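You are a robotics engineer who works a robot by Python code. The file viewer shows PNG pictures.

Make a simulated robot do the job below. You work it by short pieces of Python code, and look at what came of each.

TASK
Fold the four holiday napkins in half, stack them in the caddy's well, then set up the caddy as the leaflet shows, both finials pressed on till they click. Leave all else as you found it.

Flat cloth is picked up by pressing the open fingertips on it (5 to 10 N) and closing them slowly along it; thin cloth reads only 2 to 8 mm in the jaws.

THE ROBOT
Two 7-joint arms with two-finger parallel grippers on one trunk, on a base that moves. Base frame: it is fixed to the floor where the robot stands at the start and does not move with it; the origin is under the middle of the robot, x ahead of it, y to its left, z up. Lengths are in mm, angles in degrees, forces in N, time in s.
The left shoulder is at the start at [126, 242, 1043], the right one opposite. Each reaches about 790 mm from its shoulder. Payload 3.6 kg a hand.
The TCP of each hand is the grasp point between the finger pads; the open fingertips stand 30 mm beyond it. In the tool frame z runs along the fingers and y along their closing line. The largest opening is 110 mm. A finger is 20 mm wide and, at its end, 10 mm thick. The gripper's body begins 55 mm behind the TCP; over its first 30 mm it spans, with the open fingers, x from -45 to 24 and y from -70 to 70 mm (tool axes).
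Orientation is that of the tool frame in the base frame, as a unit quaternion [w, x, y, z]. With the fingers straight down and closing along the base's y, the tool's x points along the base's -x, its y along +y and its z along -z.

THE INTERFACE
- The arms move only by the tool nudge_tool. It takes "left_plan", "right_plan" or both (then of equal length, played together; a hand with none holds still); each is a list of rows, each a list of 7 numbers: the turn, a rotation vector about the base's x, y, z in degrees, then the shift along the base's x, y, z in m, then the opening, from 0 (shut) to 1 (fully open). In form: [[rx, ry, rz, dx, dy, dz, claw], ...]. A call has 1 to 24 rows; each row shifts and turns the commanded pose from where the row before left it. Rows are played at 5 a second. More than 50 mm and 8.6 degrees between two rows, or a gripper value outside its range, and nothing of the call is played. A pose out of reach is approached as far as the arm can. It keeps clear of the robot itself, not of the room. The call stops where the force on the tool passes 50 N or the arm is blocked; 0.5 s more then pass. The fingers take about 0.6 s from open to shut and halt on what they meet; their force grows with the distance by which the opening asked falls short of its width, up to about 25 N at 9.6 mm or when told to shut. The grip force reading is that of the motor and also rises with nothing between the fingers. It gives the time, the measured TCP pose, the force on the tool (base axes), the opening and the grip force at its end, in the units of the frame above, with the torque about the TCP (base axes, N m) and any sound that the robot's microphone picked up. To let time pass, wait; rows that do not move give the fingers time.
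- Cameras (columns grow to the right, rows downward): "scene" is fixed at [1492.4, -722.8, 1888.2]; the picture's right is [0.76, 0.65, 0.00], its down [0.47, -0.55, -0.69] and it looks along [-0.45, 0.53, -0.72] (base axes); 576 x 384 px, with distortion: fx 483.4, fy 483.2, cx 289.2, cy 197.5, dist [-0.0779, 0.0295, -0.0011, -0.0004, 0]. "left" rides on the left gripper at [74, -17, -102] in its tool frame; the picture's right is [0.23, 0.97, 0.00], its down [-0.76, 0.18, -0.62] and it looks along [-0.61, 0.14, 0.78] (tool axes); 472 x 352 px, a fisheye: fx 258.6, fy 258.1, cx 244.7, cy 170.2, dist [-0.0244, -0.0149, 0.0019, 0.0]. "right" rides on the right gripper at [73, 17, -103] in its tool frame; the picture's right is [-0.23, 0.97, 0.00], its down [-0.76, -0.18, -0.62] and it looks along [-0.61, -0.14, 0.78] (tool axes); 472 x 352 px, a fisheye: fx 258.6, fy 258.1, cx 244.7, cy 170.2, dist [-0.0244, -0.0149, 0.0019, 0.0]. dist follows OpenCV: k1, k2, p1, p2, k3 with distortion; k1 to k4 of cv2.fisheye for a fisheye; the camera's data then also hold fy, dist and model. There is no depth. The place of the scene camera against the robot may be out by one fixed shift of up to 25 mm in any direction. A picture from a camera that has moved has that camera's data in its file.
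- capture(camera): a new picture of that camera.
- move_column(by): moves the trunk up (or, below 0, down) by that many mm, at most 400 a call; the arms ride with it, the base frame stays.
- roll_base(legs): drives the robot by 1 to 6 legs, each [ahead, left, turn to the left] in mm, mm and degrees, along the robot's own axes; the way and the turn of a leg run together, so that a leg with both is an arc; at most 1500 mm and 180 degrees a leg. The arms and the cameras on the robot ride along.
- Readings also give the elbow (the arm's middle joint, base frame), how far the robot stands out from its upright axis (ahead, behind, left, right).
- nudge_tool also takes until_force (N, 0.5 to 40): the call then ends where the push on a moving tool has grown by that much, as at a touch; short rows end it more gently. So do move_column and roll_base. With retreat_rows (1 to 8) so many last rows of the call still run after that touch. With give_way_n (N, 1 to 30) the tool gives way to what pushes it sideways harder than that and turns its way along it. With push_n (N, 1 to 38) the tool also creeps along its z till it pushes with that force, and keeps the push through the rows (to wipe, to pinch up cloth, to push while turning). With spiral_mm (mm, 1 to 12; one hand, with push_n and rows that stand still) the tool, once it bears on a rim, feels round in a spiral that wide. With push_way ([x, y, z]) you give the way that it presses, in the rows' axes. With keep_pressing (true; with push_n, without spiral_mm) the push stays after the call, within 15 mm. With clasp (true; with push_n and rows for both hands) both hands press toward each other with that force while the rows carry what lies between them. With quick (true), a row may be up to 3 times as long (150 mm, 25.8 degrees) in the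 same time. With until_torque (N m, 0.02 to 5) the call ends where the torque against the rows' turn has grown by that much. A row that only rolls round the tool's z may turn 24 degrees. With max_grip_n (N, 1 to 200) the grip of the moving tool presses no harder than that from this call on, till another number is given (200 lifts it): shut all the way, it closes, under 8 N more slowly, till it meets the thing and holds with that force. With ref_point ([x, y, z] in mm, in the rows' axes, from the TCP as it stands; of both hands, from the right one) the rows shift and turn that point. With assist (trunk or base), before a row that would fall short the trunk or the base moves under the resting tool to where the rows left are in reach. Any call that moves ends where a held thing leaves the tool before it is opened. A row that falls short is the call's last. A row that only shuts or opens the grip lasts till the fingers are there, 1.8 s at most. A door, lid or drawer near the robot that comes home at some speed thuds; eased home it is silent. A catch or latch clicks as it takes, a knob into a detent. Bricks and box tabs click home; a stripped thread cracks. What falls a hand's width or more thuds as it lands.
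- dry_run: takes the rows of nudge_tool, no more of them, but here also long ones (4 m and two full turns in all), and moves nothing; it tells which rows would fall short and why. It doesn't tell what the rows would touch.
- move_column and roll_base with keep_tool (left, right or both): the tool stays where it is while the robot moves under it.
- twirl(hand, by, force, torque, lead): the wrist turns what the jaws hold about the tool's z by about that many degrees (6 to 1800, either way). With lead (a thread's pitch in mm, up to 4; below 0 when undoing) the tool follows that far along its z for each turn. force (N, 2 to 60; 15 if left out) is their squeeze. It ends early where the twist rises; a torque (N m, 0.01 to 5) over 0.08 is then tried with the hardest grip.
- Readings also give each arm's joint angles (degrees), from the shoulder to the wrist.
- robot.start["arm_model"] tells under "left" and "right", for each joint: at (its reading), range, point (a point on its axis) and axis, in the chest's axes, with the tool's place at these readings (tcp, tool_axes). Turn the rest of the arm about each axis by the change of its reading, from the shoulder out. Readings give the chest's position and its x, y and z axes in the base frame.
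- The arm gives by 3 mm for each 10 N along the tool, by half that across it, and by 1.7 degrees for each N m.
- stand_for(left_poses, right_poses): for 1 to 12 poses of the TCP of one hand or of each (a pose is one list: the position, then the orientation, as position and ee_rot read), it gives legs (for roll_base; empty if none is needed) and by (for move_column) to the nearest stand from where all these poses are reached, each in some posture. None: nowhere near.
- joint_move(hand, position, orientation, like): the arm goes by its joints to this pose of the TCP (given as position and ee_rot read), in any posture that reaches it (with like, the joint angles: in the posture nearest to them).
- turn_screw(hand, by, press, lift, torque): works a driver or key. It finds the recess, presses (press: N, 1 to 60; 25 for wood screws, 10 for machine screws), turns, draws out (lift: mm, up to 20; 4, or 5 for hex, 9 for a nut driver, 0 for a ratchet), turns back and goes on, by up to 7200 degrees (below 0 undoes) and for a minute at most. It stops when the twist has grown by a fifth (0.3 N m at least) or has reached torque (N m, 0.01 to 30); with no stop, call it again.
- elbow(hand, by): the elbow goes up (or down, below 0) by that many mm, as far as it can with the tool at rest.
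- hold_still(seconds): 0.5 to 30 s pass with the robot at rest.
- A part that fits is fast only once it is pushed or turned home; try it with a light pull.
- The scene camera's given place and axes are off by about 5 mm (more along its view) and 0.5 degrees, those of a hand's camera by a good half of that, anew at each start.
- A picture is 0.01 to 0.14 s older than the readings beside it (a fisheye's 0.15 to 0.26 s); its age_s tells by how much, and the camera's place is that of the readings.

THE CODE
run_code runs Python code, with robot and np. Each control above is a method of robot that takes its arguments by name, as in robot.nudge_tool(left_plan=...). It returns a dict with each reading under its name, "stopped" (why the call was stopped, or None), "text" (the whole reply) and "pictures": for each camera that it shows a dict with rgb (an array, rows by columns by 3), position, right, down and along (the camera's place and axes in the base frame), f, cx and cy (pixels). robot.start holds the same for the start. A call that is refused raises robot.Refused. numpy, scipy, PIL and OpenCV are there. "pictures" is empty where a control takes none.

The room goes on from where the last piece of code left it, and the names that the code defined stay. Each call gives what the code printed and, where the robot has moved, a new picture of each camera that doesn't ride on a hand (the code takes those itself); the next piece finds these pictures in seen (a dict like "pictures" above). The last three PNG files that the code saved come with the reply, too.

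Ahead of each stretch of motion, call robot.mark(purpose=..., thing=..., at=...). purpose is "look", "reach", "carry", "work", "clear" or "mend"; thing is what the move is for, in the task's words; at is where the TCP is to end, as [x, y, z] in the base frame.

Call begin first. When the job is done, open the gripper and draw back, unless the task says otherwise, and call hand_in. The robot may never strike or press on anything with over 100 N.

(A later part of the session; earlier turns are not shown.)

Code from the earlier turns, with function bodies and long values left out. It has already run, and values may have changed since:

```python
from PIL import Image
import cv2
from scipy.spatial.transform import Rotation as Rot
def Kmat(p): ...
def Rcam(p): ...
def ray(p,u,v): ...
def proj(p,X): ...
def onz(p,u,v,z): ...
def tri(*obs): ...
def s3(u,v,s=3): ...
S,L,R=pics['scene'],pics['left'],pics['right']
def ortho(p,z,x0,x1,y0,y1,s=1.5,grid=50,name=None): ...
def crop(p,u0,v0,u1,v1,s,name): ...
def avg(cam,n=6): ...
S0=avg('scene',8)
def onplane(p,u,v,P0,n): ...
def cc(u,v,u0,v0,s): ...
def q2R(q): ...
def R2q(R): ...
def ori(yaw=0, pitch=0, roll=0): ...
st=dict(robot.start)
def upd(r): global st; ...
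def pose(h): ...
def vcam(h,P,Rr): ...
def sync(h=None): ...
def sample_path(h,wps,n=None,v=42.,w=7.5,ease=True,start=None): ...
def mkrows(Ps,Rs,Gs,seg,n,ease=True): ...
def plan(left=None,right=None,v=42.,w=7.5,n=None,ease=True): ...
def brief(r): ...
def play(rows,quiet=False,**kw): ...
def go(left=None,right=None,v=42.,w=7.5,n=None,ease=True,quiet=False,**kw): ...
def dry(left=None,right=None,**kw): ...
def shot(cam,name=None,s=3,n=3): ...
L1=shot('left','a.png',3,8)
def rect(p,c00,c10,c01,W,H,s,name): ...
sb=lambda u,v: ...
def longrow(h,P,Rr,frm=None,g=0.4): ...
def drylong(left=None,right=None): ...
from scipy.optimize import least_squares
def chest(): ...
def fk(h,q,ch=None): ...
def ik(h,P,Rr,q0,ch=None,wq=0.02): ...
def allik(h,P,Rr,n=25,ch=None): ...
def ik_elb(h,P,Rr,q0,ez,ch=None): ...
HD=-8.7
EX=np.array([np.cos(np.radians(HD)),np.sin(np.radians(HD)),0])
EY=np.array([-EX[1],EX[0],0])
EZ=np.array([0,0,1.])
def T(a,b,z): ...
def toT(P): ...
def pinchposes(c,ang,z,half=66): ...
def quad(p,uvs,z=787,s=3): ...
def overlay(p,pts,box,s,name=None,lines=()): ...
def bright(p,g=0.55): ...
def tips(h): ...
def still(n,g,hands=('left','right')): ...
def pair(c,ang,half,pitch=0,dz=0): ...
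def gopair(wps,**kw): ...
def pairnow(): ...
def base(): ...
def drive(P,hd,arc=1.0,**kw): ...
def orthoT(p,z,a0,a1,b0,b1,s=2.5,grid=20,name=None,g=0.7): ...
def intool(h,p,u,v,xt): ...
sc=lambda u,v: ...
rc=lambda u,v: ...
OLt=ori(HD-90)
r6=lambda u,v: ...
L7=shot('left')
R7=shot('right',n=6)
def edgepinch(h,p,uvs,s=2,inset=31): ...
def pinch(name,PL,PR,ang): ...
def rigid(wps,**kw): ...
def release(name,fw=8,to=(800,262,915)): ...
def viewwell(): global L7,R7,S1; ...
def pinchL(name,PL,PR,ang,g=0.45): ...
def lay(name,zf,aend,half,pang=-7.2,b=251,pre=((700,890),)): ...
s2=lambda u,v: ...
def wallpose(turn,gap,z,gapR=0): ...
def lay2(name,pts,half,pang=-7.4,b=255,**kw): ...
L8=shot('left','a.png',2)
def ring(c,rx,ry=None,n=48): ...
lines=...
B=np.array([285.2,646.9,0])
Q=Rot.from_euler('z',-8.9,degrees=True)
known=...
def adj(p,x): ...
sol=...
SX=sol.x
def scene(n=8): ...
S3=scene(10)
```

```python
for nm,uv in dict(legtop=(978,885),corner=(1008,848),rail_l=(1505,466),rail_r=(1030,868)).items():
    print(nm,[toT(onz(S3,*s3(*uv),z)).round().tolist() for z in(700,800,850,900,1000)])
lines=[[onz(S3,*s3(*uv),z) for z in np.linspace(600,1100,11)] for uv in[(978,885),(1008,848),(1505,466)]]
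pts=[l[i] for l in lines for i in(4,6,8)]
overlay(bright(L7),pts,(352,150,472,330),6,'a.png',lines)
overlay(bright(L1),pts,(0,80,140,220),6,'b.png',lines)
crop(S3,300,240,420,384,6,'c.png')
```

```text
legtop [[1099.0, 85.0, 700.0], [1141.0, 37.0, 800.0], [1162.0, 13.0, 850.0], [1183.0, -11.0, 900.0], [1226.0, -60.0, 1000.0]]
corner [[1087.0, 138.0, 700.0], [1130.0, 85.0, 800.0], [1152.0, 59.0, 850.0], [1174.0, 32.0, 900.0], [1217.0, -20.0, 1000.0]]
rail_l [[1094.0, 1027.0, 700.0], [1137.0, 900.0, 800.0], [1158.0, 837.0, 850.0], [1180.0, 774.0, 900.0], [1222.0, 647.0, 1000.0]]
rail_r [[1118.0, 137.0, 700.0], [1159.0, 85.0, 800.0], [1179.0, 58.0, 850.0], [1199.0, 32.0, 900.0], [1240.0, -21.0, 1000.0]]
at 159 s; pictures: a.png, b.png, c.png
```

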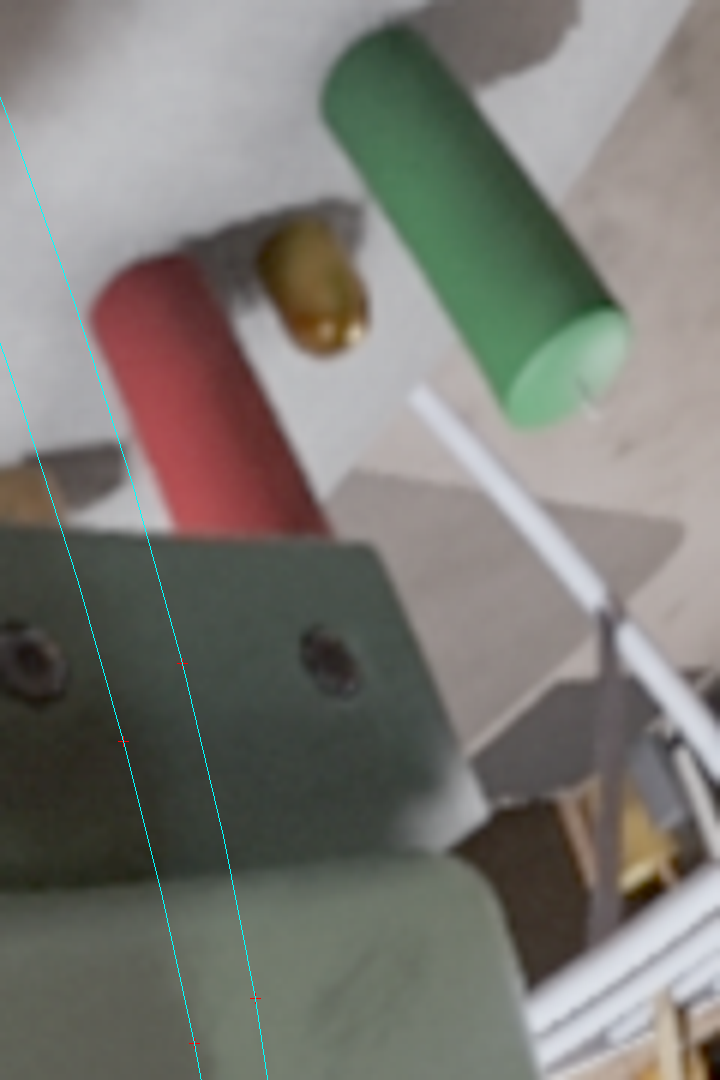

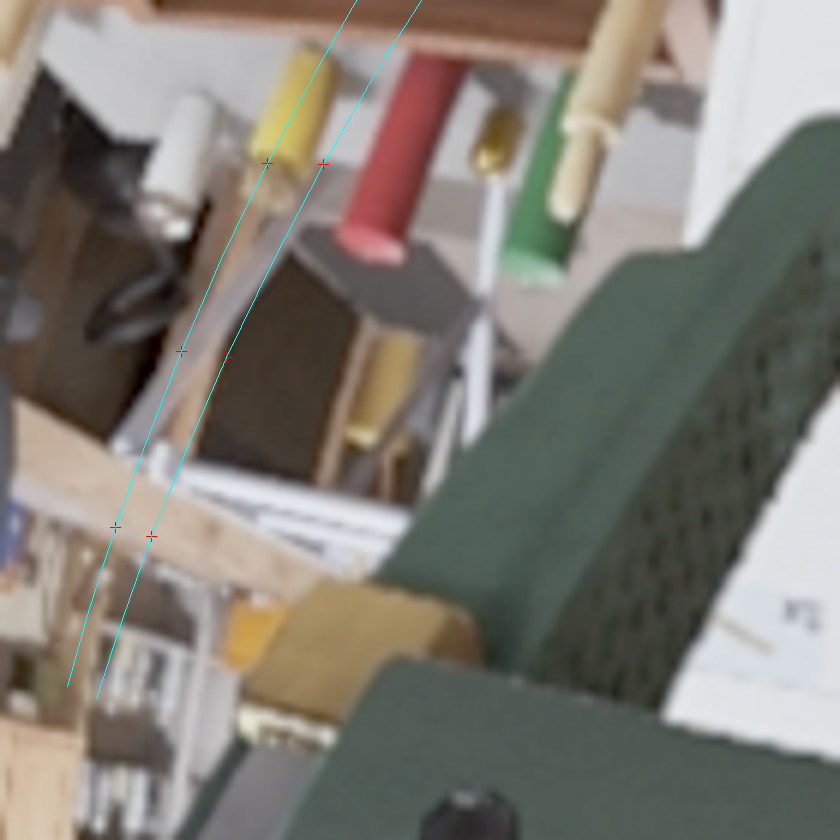

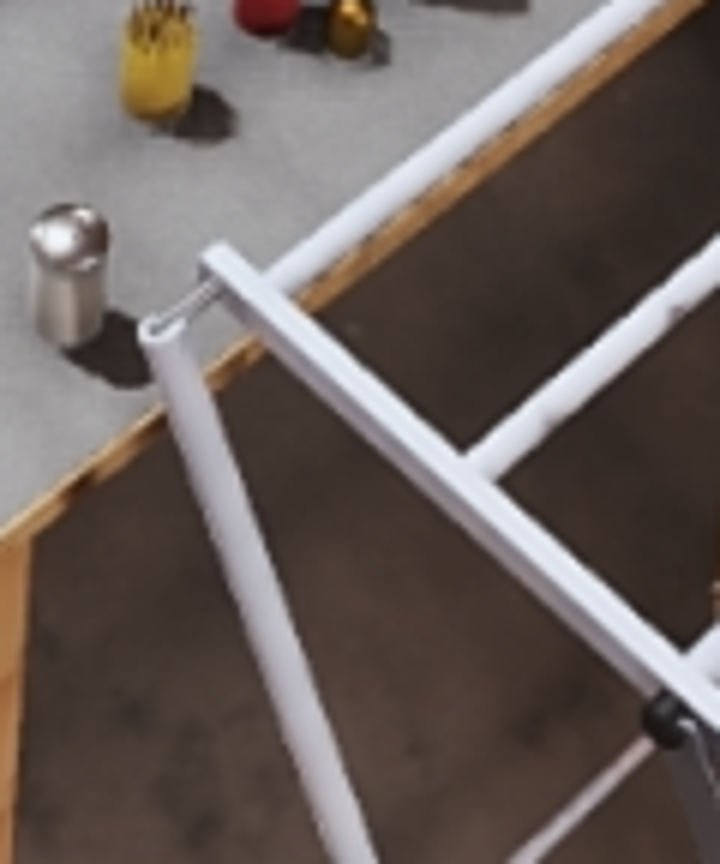

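```python
CH0=(np.array([107.5,0.1,1049.]),np.array(robot.start['chest axes']).T)
def chestat(a,b,psi):
    Q=Rot.from_euler('z',HD+psi,degrees=True); return T(a,b,0)+Q.apply(CH0[0]), Q.as_matrix()@CH0[1]
def segdist(p0,p1,q0,q1):
    s=np.linspace(0,1,40)[:,None]; A=p0+s*(p1-p0); Bq=q0+s*(q1-q0); return np.linalg.norm(A[:,None]-Bq[None],axis=2).min()
LE=[(T(716,432,782),T(878,436,1043)),(T(878,436,1043),T(878,845,1043)),(T(916,510,782),T(862,510,1010))]
def leafclear(pts): return [round(min(segdist(pts[i],pts[j],*e) for e in LE)) for i,j in((1,3),(3,5))]
ch=chestat(243,349,50); print('shoulder',toT(fk('right',[110,30,-90,110,120,-100,30],ch)[2][1]))
tg={'over well':((815,186,915),90,0),'red':((1036,214,870),0,15),'redhole':((875,77,880),0,15),'green':((1060,287,870),0,15),'white':((966,-21,870),0,15),'whitehole':((875,-43,880),0,15),
'salt':((1101,20,850),-22,27),'salthole':((795,77,865),0,27),'pepper':((1086,418,850),10,15),'picks':((1037,137,840),0,15),'pickhole':((795,-43,855),0,15),
'bar':((1011,635,815),90,35),'bar up':((1011,560,930),90,35),'bar on':((837,205,915),90,35),'fin1':((1001,406,820),90,20),'fin1 on':((836,392,935),90,20),'fin2':((1073,232,820),0,10),'fin2 on':((838,118,935),0,10)}
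for k,(P,y,p) in tg.items():
    q,e=ik_elb('right',T(*P),ori(HD+y,p),np.array([110,50,-80,80,120,-110,60.]),1050,ch); pts=fk('right',q,ch)[2]
    print(k,q,e,'elbow',toT(pts[3]).round(),leafclear(pts))
```

```text
shoulder [ 509.   290.1 1043.4]
over well [ 107.2  127.   -77.3  125.1  141.1 -124.9    2.5] 0.0 elbow [ 607.   -8. 1050.] [345, 265]
red [100.9  99.4 -83.   84.4 110.4 -93.9  64. ] 0.0 elbow [ 734.   72. 1049.] [331, 247]
redhole [106.  137.2 -86.1 112.5 114.  -94.5  54.3] 0.0 elbow [ 553.  -20. 1050.] [345, 363]
green [ 93.9  87.7 -74.   78.4 108.7 -97.3  70.8] 0.0 elbow [ 773.  122. 1042.] [303, 198]
white [105.2 123.  -87.9  74.5 117.2 -90.2  28.2] 0.0 elbow [ 628.    0. 1050.] [345, 453]
whitehole [106.  140.1 -86.6  91.7 118.3 -92.7  29.3] 0.0 elbow [ 537.  -22. 1050.] [345, 482]
salt [ 99.1  99.6 -90.7  52.  103.5 -70.   47.2] 0.0 elbow [ 733.   71. 1046.] [331, 372]
salthole [ 155.4  147.   -87.1  127.5  135.6 -164.    89.8] 39.7 elbow [552.  39. 861.] [344, 369]
pepper [111.6  67.3 -98.9  63.1 110.7 -88.4  63. ] 0.0 elbow [ 815.  225. 1050.] [219, 123]
picks [ 99.1 104.9 -88.6  78.  111.3 -83.4  48.3] 0.0 elbow [ 713.   52. 1052.] [339, 319]
pickhole [ 153.5  147.   -77.1  102.2  129.6 -164.    62.1] 13.4 elbow [545.  32. 870.] [345, 444]
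bar [ 112.3   48.8 -118.    54.9  150.2  -54.8  -37.8] 0.0 elbow [ 821.  323. 1049.] [125, 43]
bar up [108.4  64.8 -83.3  68.6 132.5 -82.1 -15.4] 0.0 elbow [ 818.  238. 1050.] [205, 93]
bar on [106.2 133.9 -84.7 112.6 151.  -92.3 -36.1] 0.0 elbow [ 571.  -17. 1050.] [345, 344]
fin1 [105.1  82.2 -95.8  80.2 128.1 -79.9 -23. ] 0.0 elbow [ 788.  148. 1038.] [284, 158]
fin1 on [103.1 101.1 -72.2 123.4 134.1 -98.2  13.4] 0.0 elbow [ 727.   65. 1055.] [335, 136]
fin2 [ 95.4  87.6 -84.7  65.9 113.7 -89.3  55.4] 0.0 elbow [ 774.  122. 1037.] [302, 252]
fin2 on [ 107.6  135.7  -74.5  120.   131.5 -117.4   73.7] 0.0 elbow [ 560.  -19. 1050.] [345, 336]
at 159 s; pictures: none, as the robot has not moved
```

```python
tg={'redhole':((875,77,880),0,15),'whitehole':((875,-43,880),0,15),
'salt':((1101,20,850),-15,22),'salthole':((795,77,865),0,22),'pepper':((1086,418,850),15,18),'pickhole':((795,-43,855),0,15),
'bar':((1011,605,815),90,38),'bar on':((837,175,915),90,38),'fin1 on':((836,392,935),90,20),'fin2':((1073,232,820),0,12)}
for b0,psi in((340,35),(320,42),(300,48),(370,35)):
    ch=chestat(245,b0,psi); print('==',b0,psi,'shoulder',toT(fk('right',[110,30,-90,110,120,-100,30],ch)[2][1]))
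    for k,(P,y,p) in tg.items():
        q,e=ik_elb('right',T(*P),ori(HD+y,p),np.array([110,50,-80,80,120,-110,60.]),1050,ch); pts=fk('right',q,ch)[2]
        print(' ',k,q.round(),e,toT(pts[3]).round(),leafclear(pts)[1])
```

```text
== 340 35 shoulder [ 486.7  214.3 1043.4]
  redhole [105. 112. -85. 116. 112. -97.  69.] 0.0 [ 585.  -83. 1050.] 363
  whitehole [105. 120. -86. 101. 115. -93.  44.] 0.0 [ 541.  -94. 1050.] 482
  salt [ 115.   75. -107.   47.  110.  -76.   45.] 0.0 [ 744.   35. 1050.] 399
  salthole [105. 129. -90. 137.  99. -86.  71.] 0.0 [ 494.  -99. 1050.] 381
  pepper [109.  38. -98.  46. 111. -83.  54.] 0.0 [ 800.  227. 1048.] 119
  pickhole [106. 135. -91. 117. 111. -88.  43.] 0.0 [ 462.  -98. 1048.] 491
  bar [ 105.   19. -115.   28.  164.  -64.  -46.] 0.0 [ 780.  323. 1020.] 49
  bar on [104. 112. -84. 112. 149. -85. -35.] 0.0 [ 585.  -83. 1052.] 381
  fin1 on [107.  71. -77. 115. 130. -99.  20.] 0.0 [ 757.   56. 1050.] 136
  fin2 [ 112.   61. -107.   60.  116.  -83.   59.] 0.0 [ 779.  101. 1050.] 254
== 320 42 shoulder [ 500.2  224.7 1043.4]
  redhole [106. 122. -85. 118. 112. -97.  68.] 0.0 [ 582.  -78. 1050.] 363
  whitehole [106. 130. -86. 102. 116. -93.  43.] 0.0 [ 540.  -86. 1050.] 482
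  salt [100.  86. -86.  53. 105. -79.  48.] 0.0 [ 743.   27. 1039.] 404
  salthole [106. 140. -90. 139. 100. -85.  68.] 0.0 [ 486.  -88. 1050.] 381
  pepper [110.  50. -99.  55. 109. -84.  59.] 0.0 [ 813.  211. 1050.] 125
  pickhole [106. 145. -91. 117. 112. -87.  40.] 0.0 [ 460.  -86. 1050.] 491
  bar [ 110.   32. -122.   43.  164.  -55.  -46.] 0.0 [ 804.  301. 1043.] 61
  bar on [106. 122. -85. 114. 150. -86. -36.] 0.0 [ 582.  -78. 1050.] 381
  fin1 on [107.  80. -76. 118. 130. -99.  21.] 0.0 [ 763.   54. 1050.] 136
  fin2 [ 113.   72. -105.   66.  113.  -85.   62.] 0.0 [ 784.   91. 1047.] 256
== 300 48 shoulder [ 508.8  231.9 1043.4]
  redhole [106. 130. -86. 119. 113. -97.  67.] 0.0 [ 579.  -74. 1050.] 363
  whitehole [106. 138. -86. 103. 116. -93.  41.] 0.0 [ 539.  -80. 1050.] 482
  salt [ 97.  95. -85.  55. 106. -78.  48.] 0.0 [ 744.   24. 1045.] 405
  salthole [105. 147. -90. 139. 101. -85.  67.] 4.6 [ 489.  -81. 1053.] 376
  pepper [111.  59. -99.  60. 108. -84.  61.] 0.0 [ 821.  203. 1050.] 129
  pickhole [ 152.  147.  -85.  114.  136. -164.   77.] 15.6 [536. -29. 871.] 490
  bar [ 112.   42. -122.   50.  159.  -52.  -44.] 0.0 [ 817.  290. 1048.] 68
  bar on [106. 130. -86. 115. 150. -86. -36.] 0.0 [ 579.  -73. 1050.] 381
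  fin1 on [  84.   87.  -52.  121.  130. -100.   23.] 0.0 [ 767.   54. 1045.] 136
  fin2 [ 117.   81. -109.   70.  112.  -85.   63.] 0.0 [ 786.   87. 1047.] 257
== 370 35 shoulder [ 486.7  244.3 1043.4]
  redhole [106. 115. -85. 113. 113. -96.  63.] 0.0 [ 570.  -58. 1048.] 363
  whitehole [105. 121. -86.  96. 116. -93.  38.] 0.0 [ 537.  -65. 1050.] 482
  salt [ 113.   75. -105.   40.  113.  -75.   38.] 0.0 [ 745.   67. 1047.] 379
  salthole [105. 133. -90. 134. 101. -84.  63.] 0.0 [ 474.  -69. 1050.] 381
  pepper [110.  43. -99.  52. 111. -83.  54.] 0.0 [ 800.  228. 1050.] 118
  pickhole [105. 136. -91. 111. 113. -87.  36.] 0.0 [ 458.  -68. 1050.] 491
  bar [ 109.   27. -119.   40.  164.  -59.  -47.] 0.0 [ 793.  312. 1037.] 54
  bar on [105. 115. -85. 109. 152. -89. -39.] 0.0 [ 572.  -57. 1051.] 381
  fin1 on [107.  76. -76. 117. 131. -99.  17.] 0.0 [ 741.   61. 1050.] 136
  fin2 [ 113.   64. -107.   60.  116.  -83.   55.] 0.0 [ 772.  115. 1050.] 251
at 159 s; pictures: none, as the robot has not moved
```

```python
sync()
O15=ori(HD,15)
robot.mark(purpose='reach',thing='red candle',at=T(1036,214,875).tolist())
go(left=[(T(730,335,945),OLt,0.4),(T(620,470,960),ori(HD-70),0.4)],right=[(T(835,180,960),ori(HD+70,3),0.45),(T(900,195,965),O15,0.5)],v=40)
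r=drive(T(243,340,0),HD+38,arc=1.0,keep_tool='right')
print(st['right_joint angles'],toT(st['right_elbow']),toT(pose('right')[0]),toT(pose('left')[0]))
R9=shot('right','a.png',3); L9=shot('left','b.png',2)
```

```text
t=162.6 stopped=None
 left: P=[683.7, 371.1, 960.1] F=[0.4, -0.9, -0.2] M=[0.11, 0.04, 0.0] open=44.9 gf=0.0
 right: P=[919.5, 57.1, 965.9] F=[0.3, 0.1, 0.3] M=[-0.03, 0.05, 0.0] open=53.2 gf=0.0
  > left joints allow a turn about the tool's z of: [240.0, -150.0]
  > right joints allow a turn about the tool's z of: [90.0, -270.0]
t=168.6 stopped=None
 left: P=[531.9, 687.2, 960.9] F=[0.8, -0.6, 0.1] M=[0.08, 0.11, 0.01] open=44.9 gf=0.0
 right: P=[917.5, 53.8, 965.9] F=[-0.2, 0.2, 0.1] M=[-0.03, -0.03, 0.0] open=53.2 gf=0.1
 base [291.3, 299.0, 29.4] [242.7 339.6   0. ] chest [385.2, 350.6, 1048.8]
[116.6, 94.8, -78.1, 113.9, 130.4, -126.8, 100.0] [ 683.2  -21.9 1050. ] [898.8 192.  965.9] [421.8 759.7 960.9]
at 169 s; pictures: scene, a.png, b.png
```

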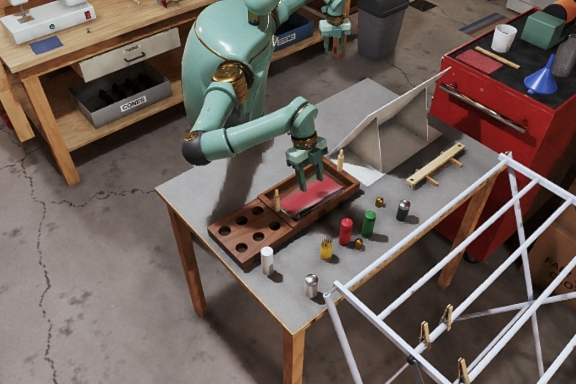

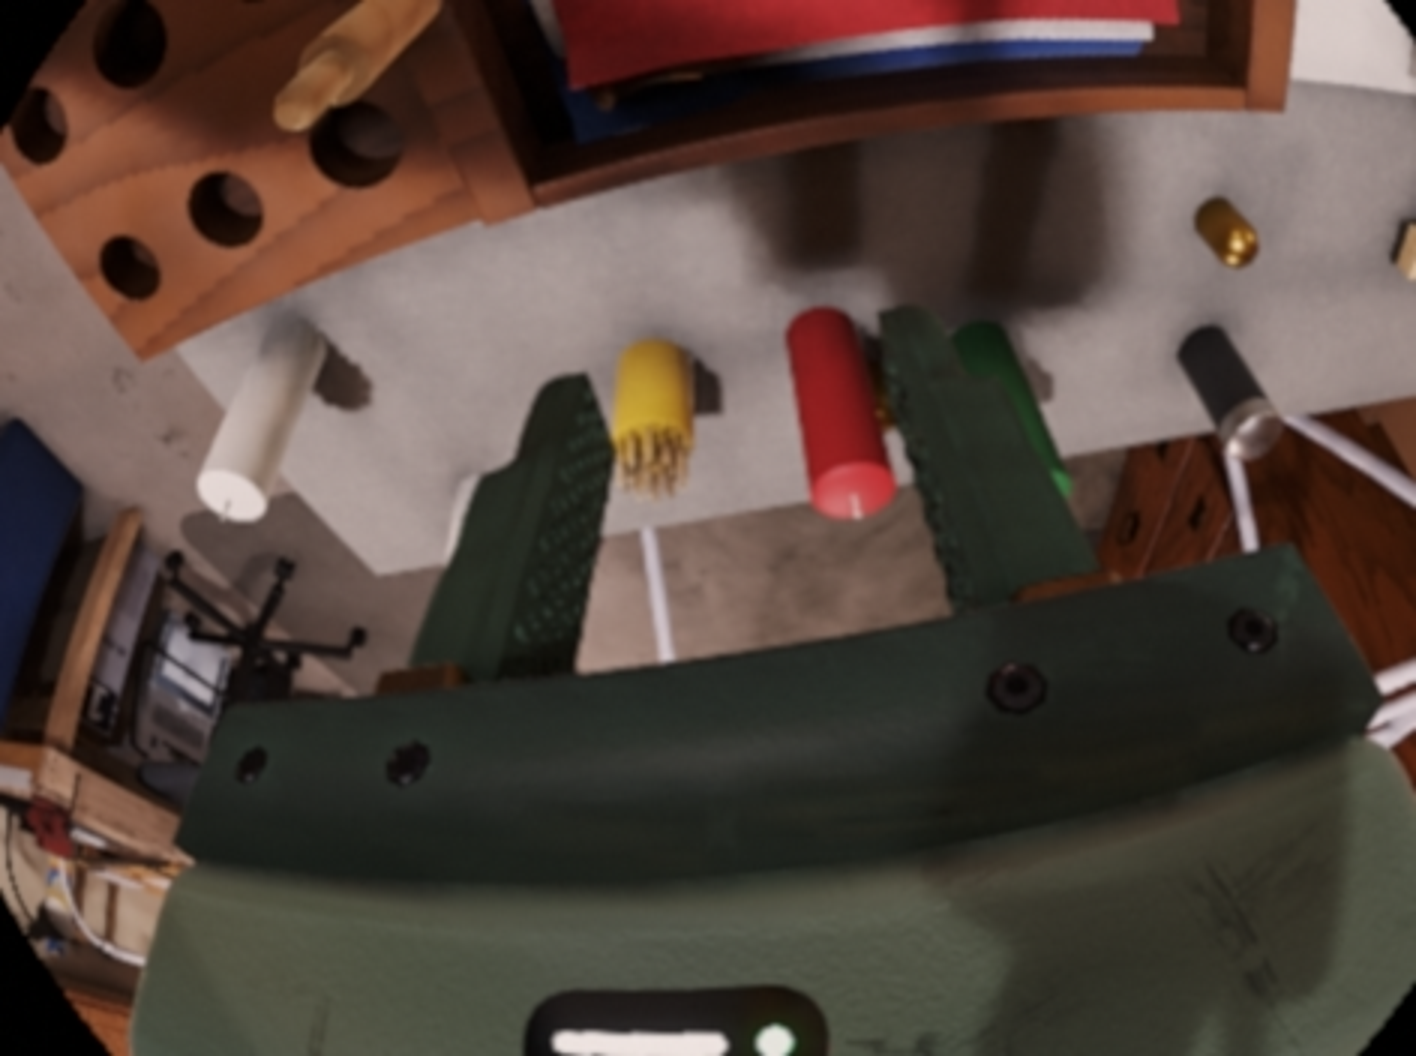

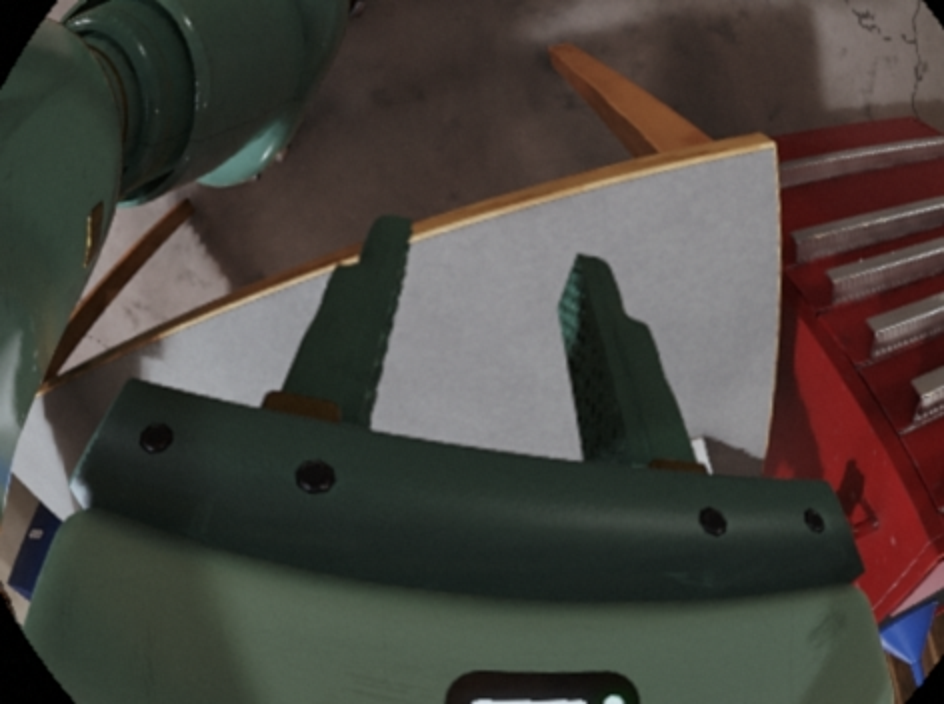

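```python
print('L cam',toT(L9['position']))
overlay(bright(L9),[],(0,60,160,260),5,'b.png',[[T(a,b,782) for b in np.linspace(150,500,20)] for a in(464,444,424,404)])
def fitcircle(p,z,c0,r0,sign=0,nr=72,w=5,arc=None,chan=None,show=None):
    """edge fit of a level circle at height z near c0 (T coords)"""
    img=p['rgb'].astype(np.float32); c=np.array(c0,float); r=r0
    for it in range(4):
        th=np.linspace(0,2*np.pi,nr,endpoint=False) if arc is None else np.radians(np.linspace(*arc,nr))
        rs=r+np.linspace(-w,w,41)
        A=c[0]+np.cos(th)[:,None]*rs; B=c[1]+np.sin(th)[:,None]*rs
        uv=proj(p,A[...,None]*EX+B[...,None]*EY+z*EZ).astype(np.float32)
        pr=cv2.remap(img,uv[...,0],uv[...,1],cv2.INTER_CUBIC)
        g=np.gradient(pr,axis=1)
        g=np.linalg.norm(g,axis=2) if sign==0 else sign*g.sum(2)
        k=g[:,2:-2].argmax(1)+2; wt=g[np.arange(nr),k]
        pa=A[np.arange(nr),k]; pb=B[np.arange(nr),k]
        s=least_squares(lambda x:(np.hypot(pa-x[0],pb-x[1])-x[2])*np.sqrt(np.clip(wt/np.median(wt),0,1.5)),[*c,r],loss='cauchy',f_scale=0.5)
        c=s.x[:2]; r=s.x[2]; w=max(w*0.7,2.5)
    return c,r,np.median(np.abs(s.fun))
for nm,uv in dict(red=(852,489),white=(232,492),pepper=(1252,428)).items(): print(nm,[toT(onz(R9,*s3(*uv),z)) for z in(850,872)])
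print('red',fitcircle(R9,872,toT(onz(R9,*s3(852,489),872))[:2],16),'white',fitcircle(R9,872,toT(onz(R9,*s3(232,492),872))[:2],16))
for uv in[(357,143),(226,209),(130,267)]: print('hole',fitcircle(R9,821,toT(onz(R9,*s3(*uv),821))[:2],17,sign=1))
print('red top tri',toT(tri((R9,*s3(852,489)),(R7,*s3(1027-944,388,2)))[0]),toT(tri((R9,*s3(852,489)),(S3,*cc(679,296,250,180,7)))[0]))
print('hole tri',toT(tri((R9,*s3(357,143)),(S3,*cc(174,321,250,180,7)))[0]))
orthoT(R9,782,920,1130,-60,460,2.6,name='a.png')
```

```text
L cam [ 350.4  784.1 1061.7]
red [array([1057.6,  211.7,  850. ]), array([1029.1,  211.5,  872. ])]
white [array([975.5, -51.4, 850. ]), array([956.1, -22.3, 872. ])]
pepper [array([1068.1,  407.2,  850. ]), array([1038.3,  385.1,  872. ])]
red (array([1030.4,  211.7]), np.float64(16.254750707600902), np.float64(0.37823777134291914)) white (array([957.8, -25.1]), np.float64(16.75862066385419), np.float64(0.3889197127341727))
hole (array([867.3,  81.3]), np.float64(16.77780470089151), np.float64(0.2616612371628706))
hole (array([866.4,  20.3]), np.float64(16.751334517168843), np.float64(0.31970706198711224))
hole (array([865.6, -40.4]), np.float64(16.576308678462773), np.float64(0.30539152012476595))
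red top tri [1042.3  210.5  866.5] [1034.6  213.3  869.2]
hole tri [871.2  80.3 813.3]
at 169 s; pictures: b.png, a.png
```

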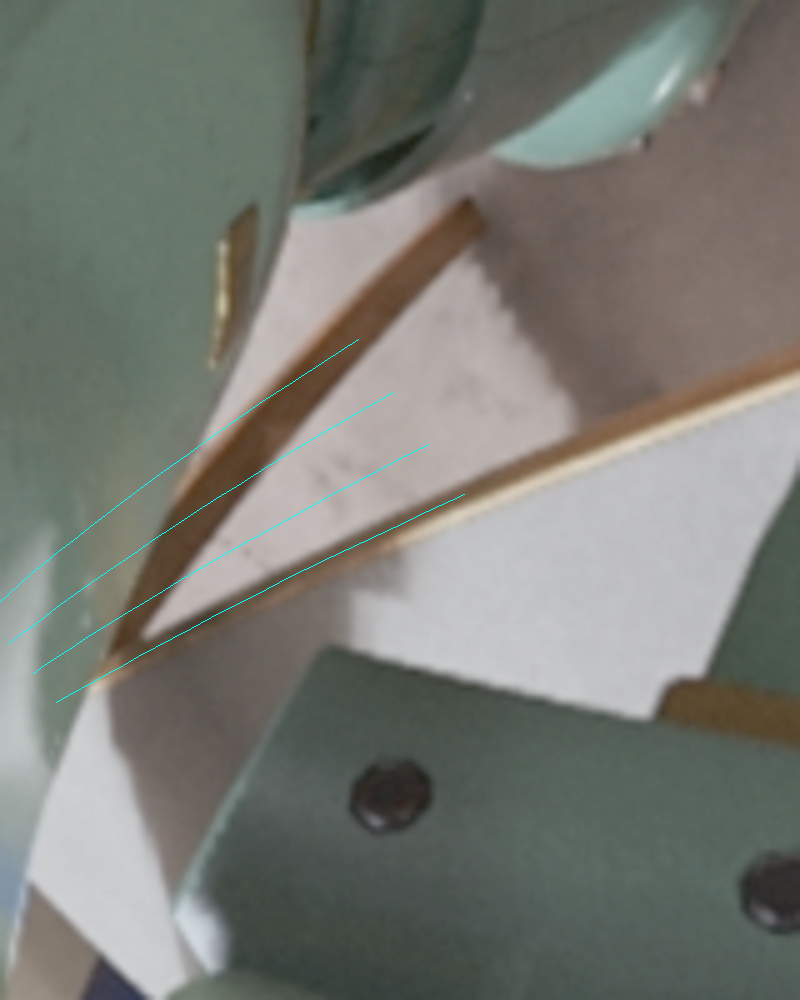

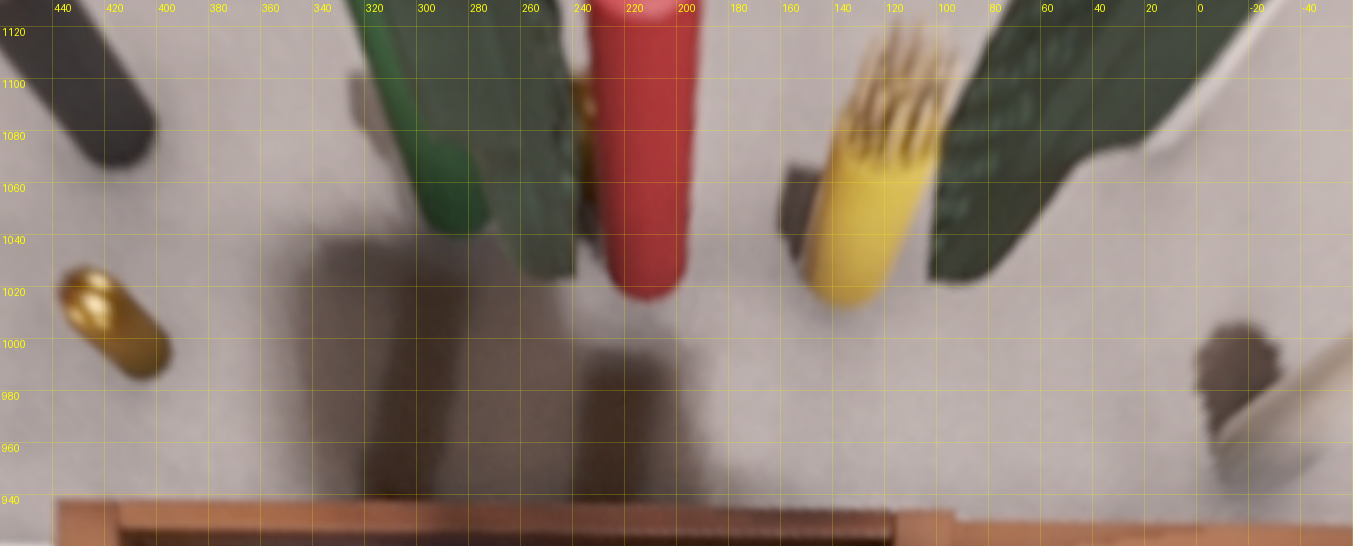

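```python
def gpose(c,zc,Rr,off=10):
    return T(c[0],c[1],zc)-Rr.apply([0,0,off])
sync('right')
G=gpose((1030.5,211.6),858,O15)
robot.mark(purpose='reach',thing='red candle',at=G.tolist())
go(right=[(G+T(-50,-4,75),O15,0.45),(G+T(-12,0,50),O15,0.45)],v=36)
R10=shot('right',n=4)
c,r,e=fitcircle(R10,872,(1030.5,211.6),16); print(c,r,e)
overlay(bright(R10,.8),[],(150,30,340,220),6,'a.png',[ring(T(*c,872),r),ring(T(*c,782),r)])
```

```text
t=170.1 stopped=None
 left: P=[532.1, 687.2, 960.9] F=[0.7, -0.5, 0.2] M=[0.06, 0.09, 0.0] open=44.9 gf=0.0
 right: P=[1036.1, 56.1, 917.8] F=[-0.4, 0.1, 0.3] M=[-0.03, -0.04, 0.0] open=49.2 gf=0.0
  > right joints allow a turn about the tool's z of: [90.0, -250.0]
[1030.9  212.6] 16.248085487462582 0.24405702786718592
at 170 s; pictures: scene, a.png
```

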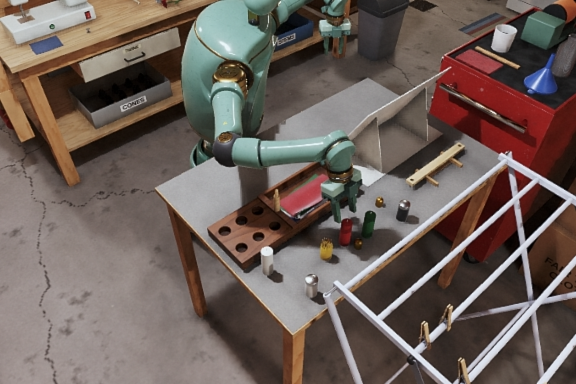

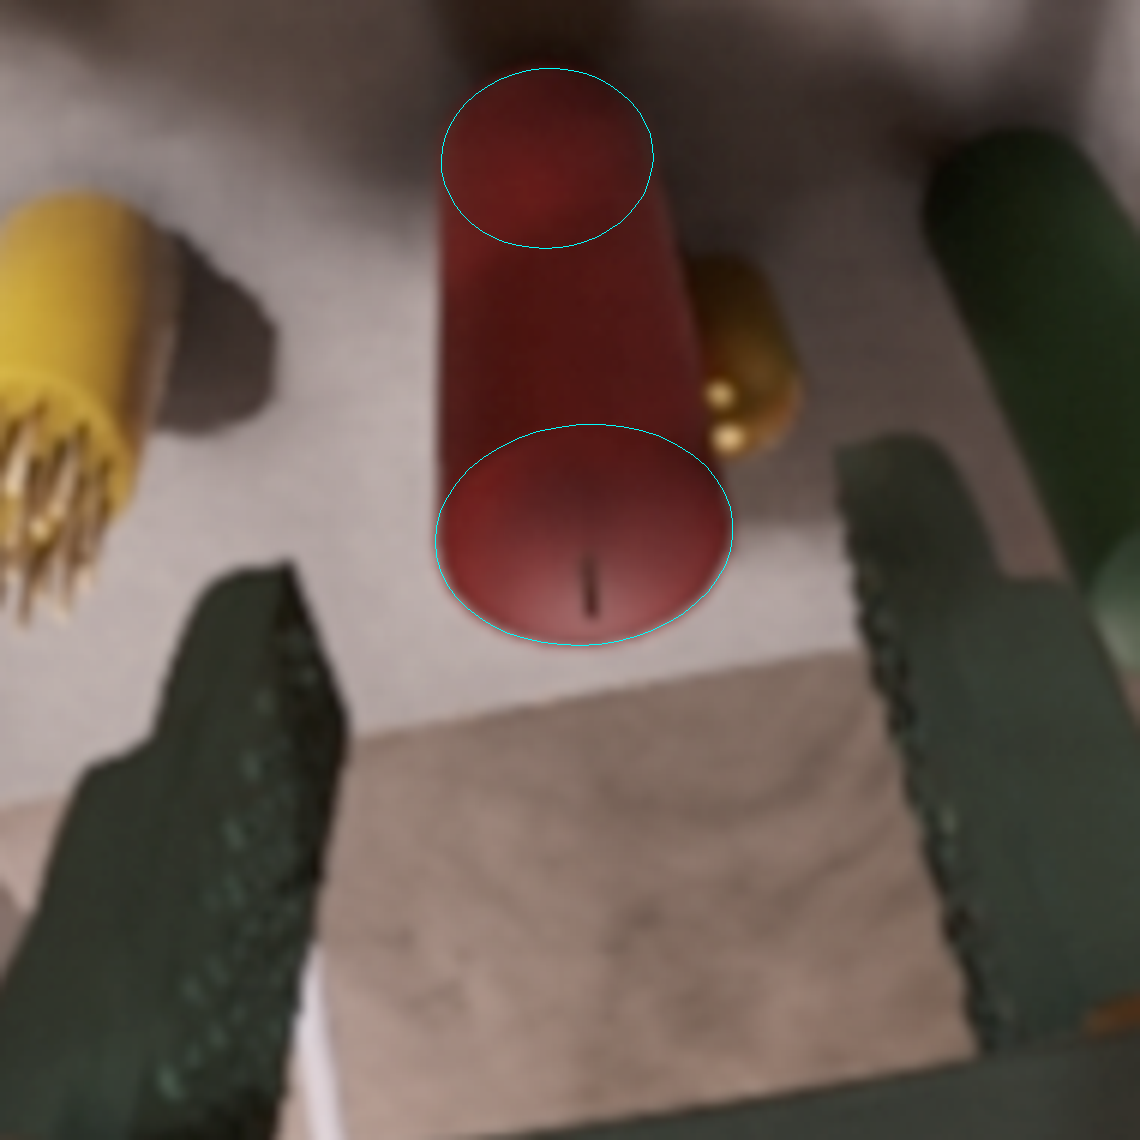

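```python
G=gpose((c[0],c[1]-0.6),858,O15)
go(right=[(G,O15,0.42)],v=20,quiet=True)
r=play({'right':[[0,0,0,0,0,0,0.0]]})
R11=shot('right',n=4); cg,rg,e=fitcircle(R11,872,c,16,arc=(100,260)); print(cg,rg,e)
overlay(bright(R11,.8),[],(150,30,340,220),5,'a.png',[ring(T(*c,872),16),ring(T(*c,782),16)])
```

```text
t=172.5 stopped=None
 left: P=[532.3, 687.1, 960.8] F=[0.5, -0.7, 0.3] M=[0.08, 0.07, 0.0] open=44.9 gf=0.0
 right: P=[1048.8, 54.5, 867.7] F=[-0.3, -0.1, 0.2] M=[0.0, -0.03, 0.01] open=31.1 gf=25.4
  > right joints allow a turn about the tool's z of: [100.0, -240.0]
[1034.4  213.9] 17.430001976570164 0.3362812097858021
at 173 s; pictures: scene, a.png
```

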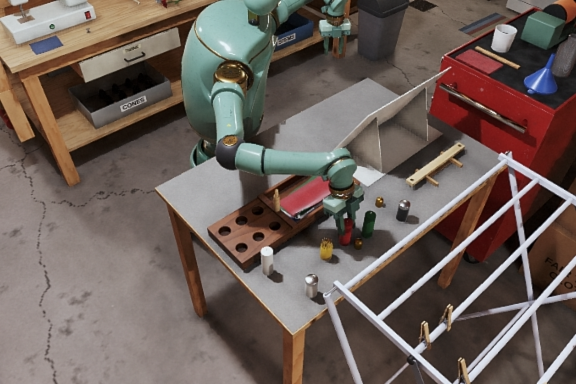

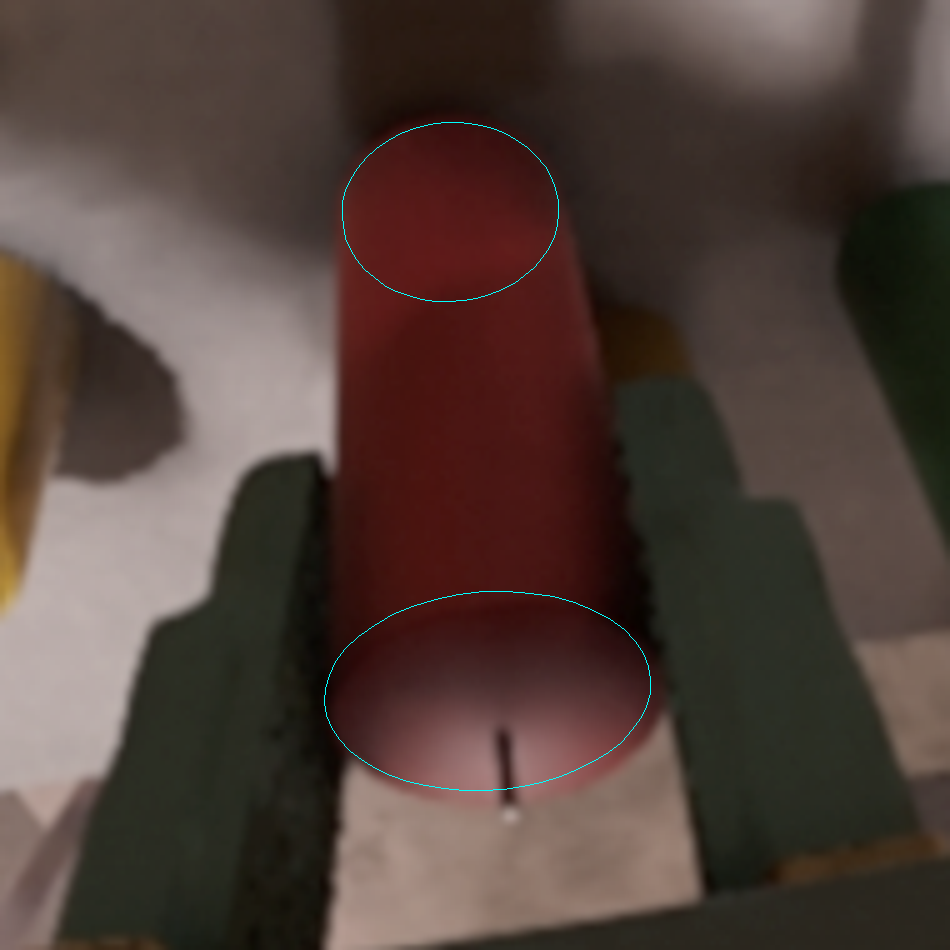

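```python
def hold(c,z=782):
    global HB
    P,Rr=pose('right'); HB=Rr.inv().apply(T(c[0],c[1],z)-P); print('foot in tool',HB)
def foot(a,b,z,Rr): return T(a,b,z)-Rr.apply(HB)
hold((1030.9,212.4)); sync('right')
robot.mark(purpose='carry',thing='red candle',at=foot(867,81,797,O15).tolist())
go(right=[(foot(1025,211,830,O15),O15,0),(foot(965,165,858,O15),O15,0),(foot(908,86,848,O15),O15,0)],v=34)
R12=shot('right',n=5)
H={}
for k,c0 in dict(B1=(867,81),B2=(866.4,20.3),B3=(865.6,-40),F1=(787,81),F2=(786,20)).items():
    H[k]=fitcircle(R12,821,c0,17,sign=1); print(k,H[k])
overlay(bright(R12,.8),[],(60,0,380,220),4,'a.png',[ring(T(*v[0],821),v[1]) for v in H.values()]+[ring(pose('right')[0]+pose('right')[1].apply(HB),16)])
print(toT(R12['position']))
```

```text
foot in tool [19.5  0.3 83.5]
t=174.5 stopped=None
 left: P=[532.1, 687.1, 960.9] F=[0.5, -0.8, 0.2] M=[0.09, 0.07, 0.0] open=44.9 gf=0.1
 right: P=[907.0, -52.5, 933.6] F=[-0.1, -0.2, -0.6] M=[0.01, -0.02, 0.01] open=31.0 gf=24.7
  > right joints allow a turn about the tool's z of: [100.0, -260.0]
B1 (array([867. ,  78.8]), np.float64(16.796592418455784), np.float64(0.18021032900997214))
B2 (array([866.2,  18.5]), np.float64(16.87502785553268), np.float64(0.15551718248778498))
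B3 (array([865.6, -42.3]), np.float64(16.809586189687906), np.float64(0.24738376486043293))
code73:17: RuntimeWarning: invalid value encountered in divide
  s=least_squares(lambda x:(np.hypot(pa-x[0],pb-x[1])-x[2])*np.sqrt(np.clip(wt/np.median(wt),0,1.5)),[*c,r],loss='cauchy',f_scale=0.5)
Traceback (most recent call last):
  File "code76", line 12, in <module>
    H[k]=fitcircle(R12,821,c0,17,sign=1); print(k,H[k])
         ~~~~~~~~~^^^^^^^^^^^^^^^^^^^^^^
  File "code73", line 17, in fitcircle
    s=least_squares(lambda x:(np.hypot(pa-x[0],pb-x[1])-x[2])*np.sqrt(np.clip(wt/np.median(wt),0,1.5)),[*c,r],loss='cauchy',f_scale=0.5)
ValueError: Residuals are not finite in the initial point.
at 175 s; pictures: scene
```

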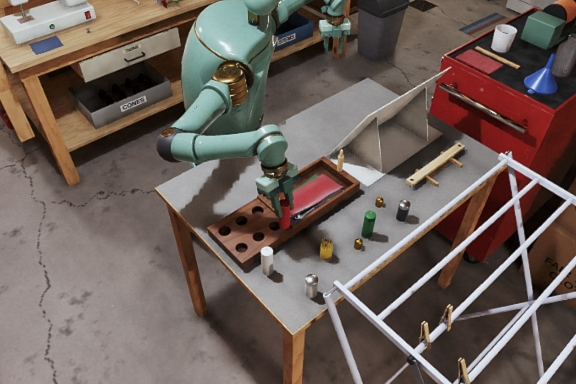

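```python
overlay(bright(R12,.8),[],(60,0,380,220),4,'a.png',[ring(T(*v[0],821),v[1]) for v in H.values()]+[ring(pose('right')[0]+pose('right')[1].apply(HB),16)])
print(toT(R12['position']),toT(pose('right')[0]+pose('right')[1].apply(HB)))
```

```text
[ 807.2  101.7 1013.8] [907.   86.  847.9]
at 175 s; pictures: a.png
```

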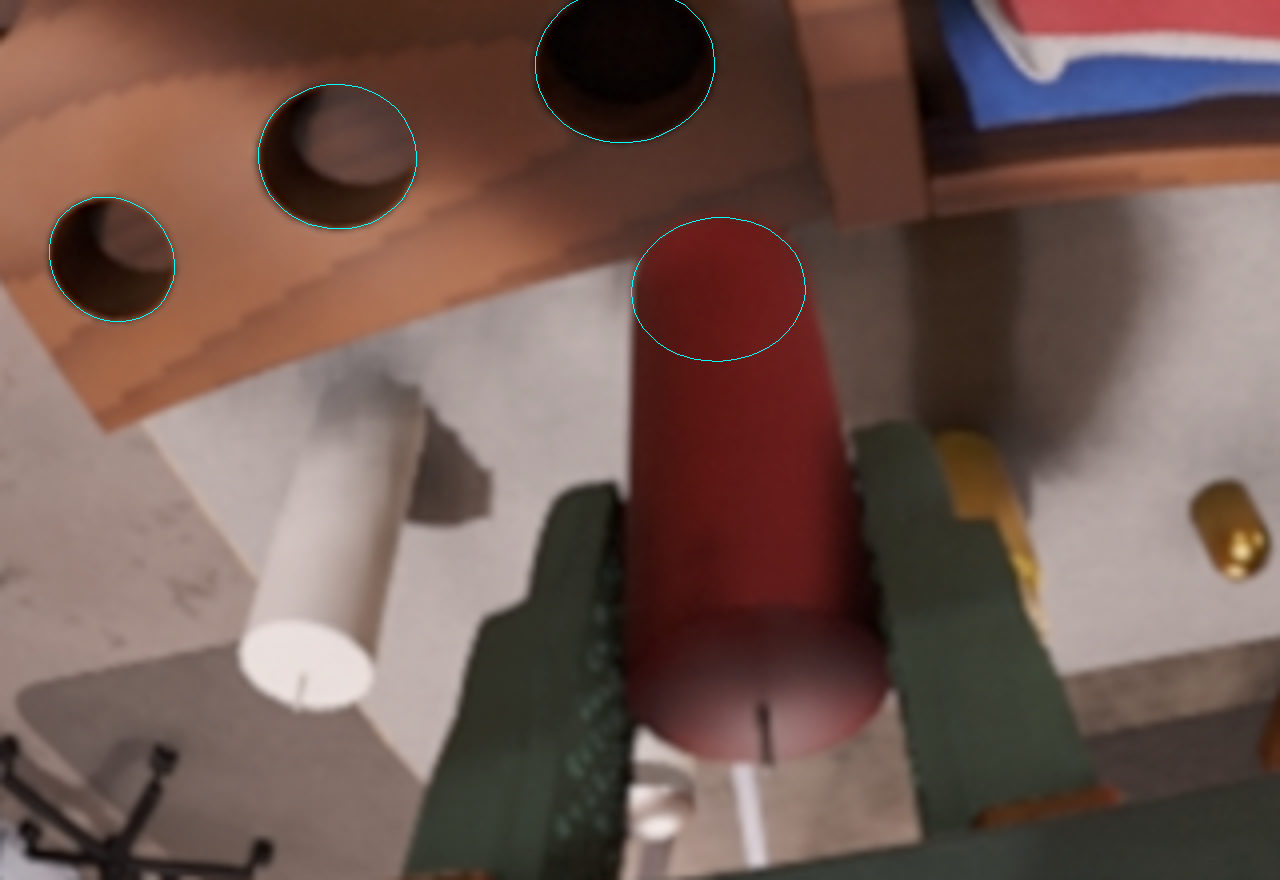

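```python
ZB=816.5
def footnow(): return toT(pose('right')[0]+pose('right')[1].apply(HB))
def insert(a,b,Rr,via=None):
    sync('right')
    go(right=([(foot(*via,Rr),Rr,0)] if via else [])+[(foot(a,b,ZB+7,Rr),Rr,0)],v=18,quiet=True)
    f=footnow(); print('above',f)
    d=T(a-f[0],b-f[1],0)/1000 if np.hypot(a-f[0],b-f[1])>0.5 else np.zeros(3)
    r=play({'right':[[0,0,0,d[0],d[1],-0.004,0]]+[[0,0,0,0,0,-0.005,0]]*8},until_force=4)
    print('foot',footnow()); return r
c,r,e=fitcircle(R12,ZB,(868,78),17,sign=1); print(c,r)
insert(c[0],c[1],O15,via=(880,80,840))
R13=shot('right'); crop(bright(R13,.8),150,0,340,200,5,'a.png')
```

```text
[868.4  78.3] 17.140630863757185
above [868.4  78.4 823.6]
t=176.9 stopped=stopped in row 4 (right hand): the force on the tool changed by as much as was asked; the commanded pose now lies on the row's line, as far along as the tool got
 left: P=[532.1, 687.1, 960.9] F=[0.2, -0.9, 0.2] M=[0.1, 0.02, 0.0] open=44.9 gf=0.1
 right: P=[868.1, -53.5, 902.0] F=[1.2, -0.1, 0.7] M=[-0.04, -0.11, 0.0] open=31.0 gf=24.4
  > right joints allow a turn about the tool's z of: [110.0, -270.0]
  > stopped in row 4 (right hand): the force on the tool changed by as much as was asked; the commanded pose now lies on the row's line, as far along as the tool got
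foot [869.6  78.7 816.3]
at 177 s; pictures: scene, a.png
```

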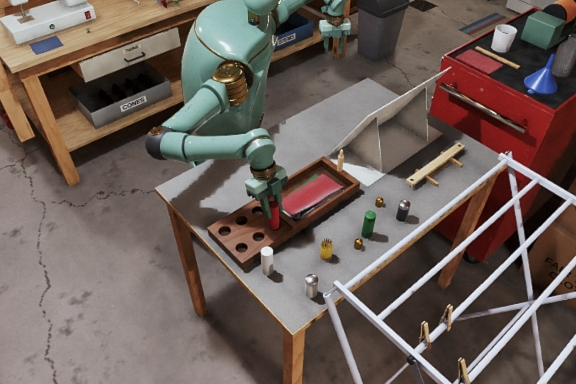

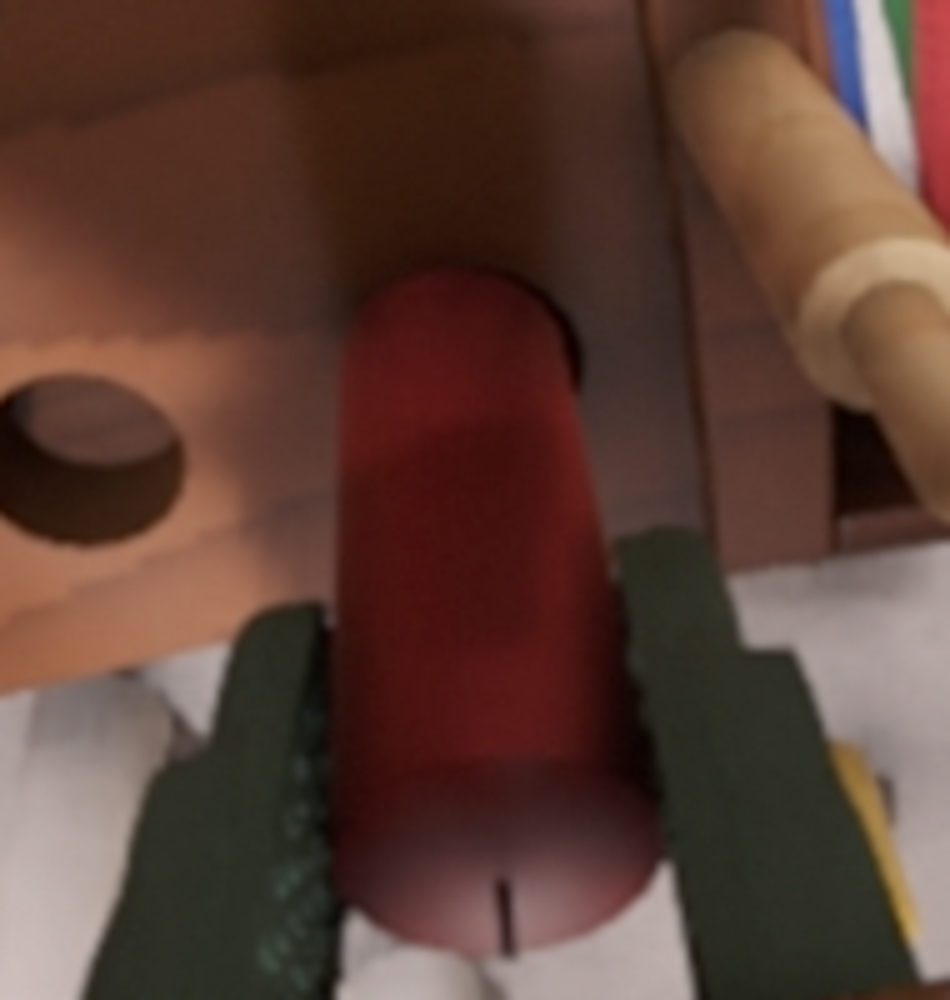

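```python
R13=shot('right',n=8)
orthoT(R13,ZB,840,900,0,110,12,grid=5,name='a.png',g=0.5)
print(fitcircle(R13,ZB,(867.5,16.5),17,sign=1),footnow())
```

```text
(array([870.1,  18.7]), np.float64(17.3113853415419), np.float64(0.180854371419669)) [869.6  78.7 816.3]
at 177 s; pictures: a.png
```

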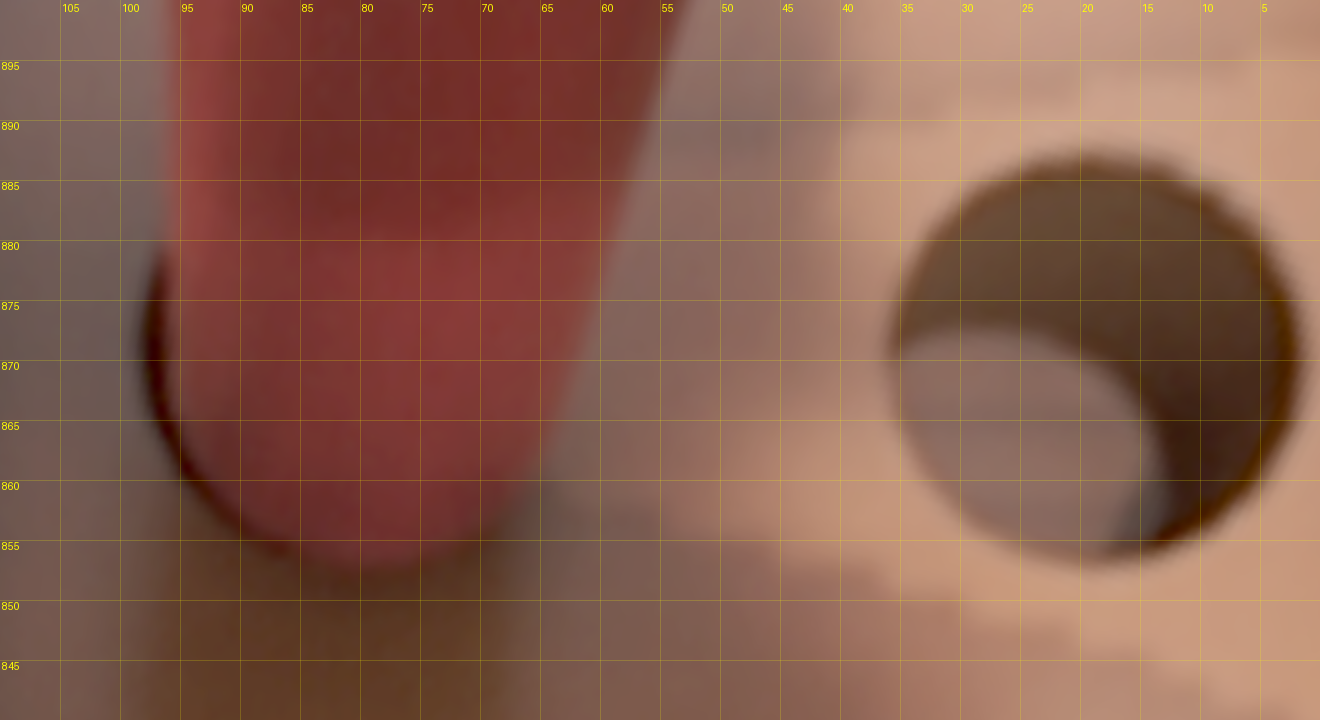

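```python
import inspect
print(footnow())
p=shot('right','r.png',2)
```

```text
[869.6  78.7 816.3]
at 177 s; pictures: r.png
```

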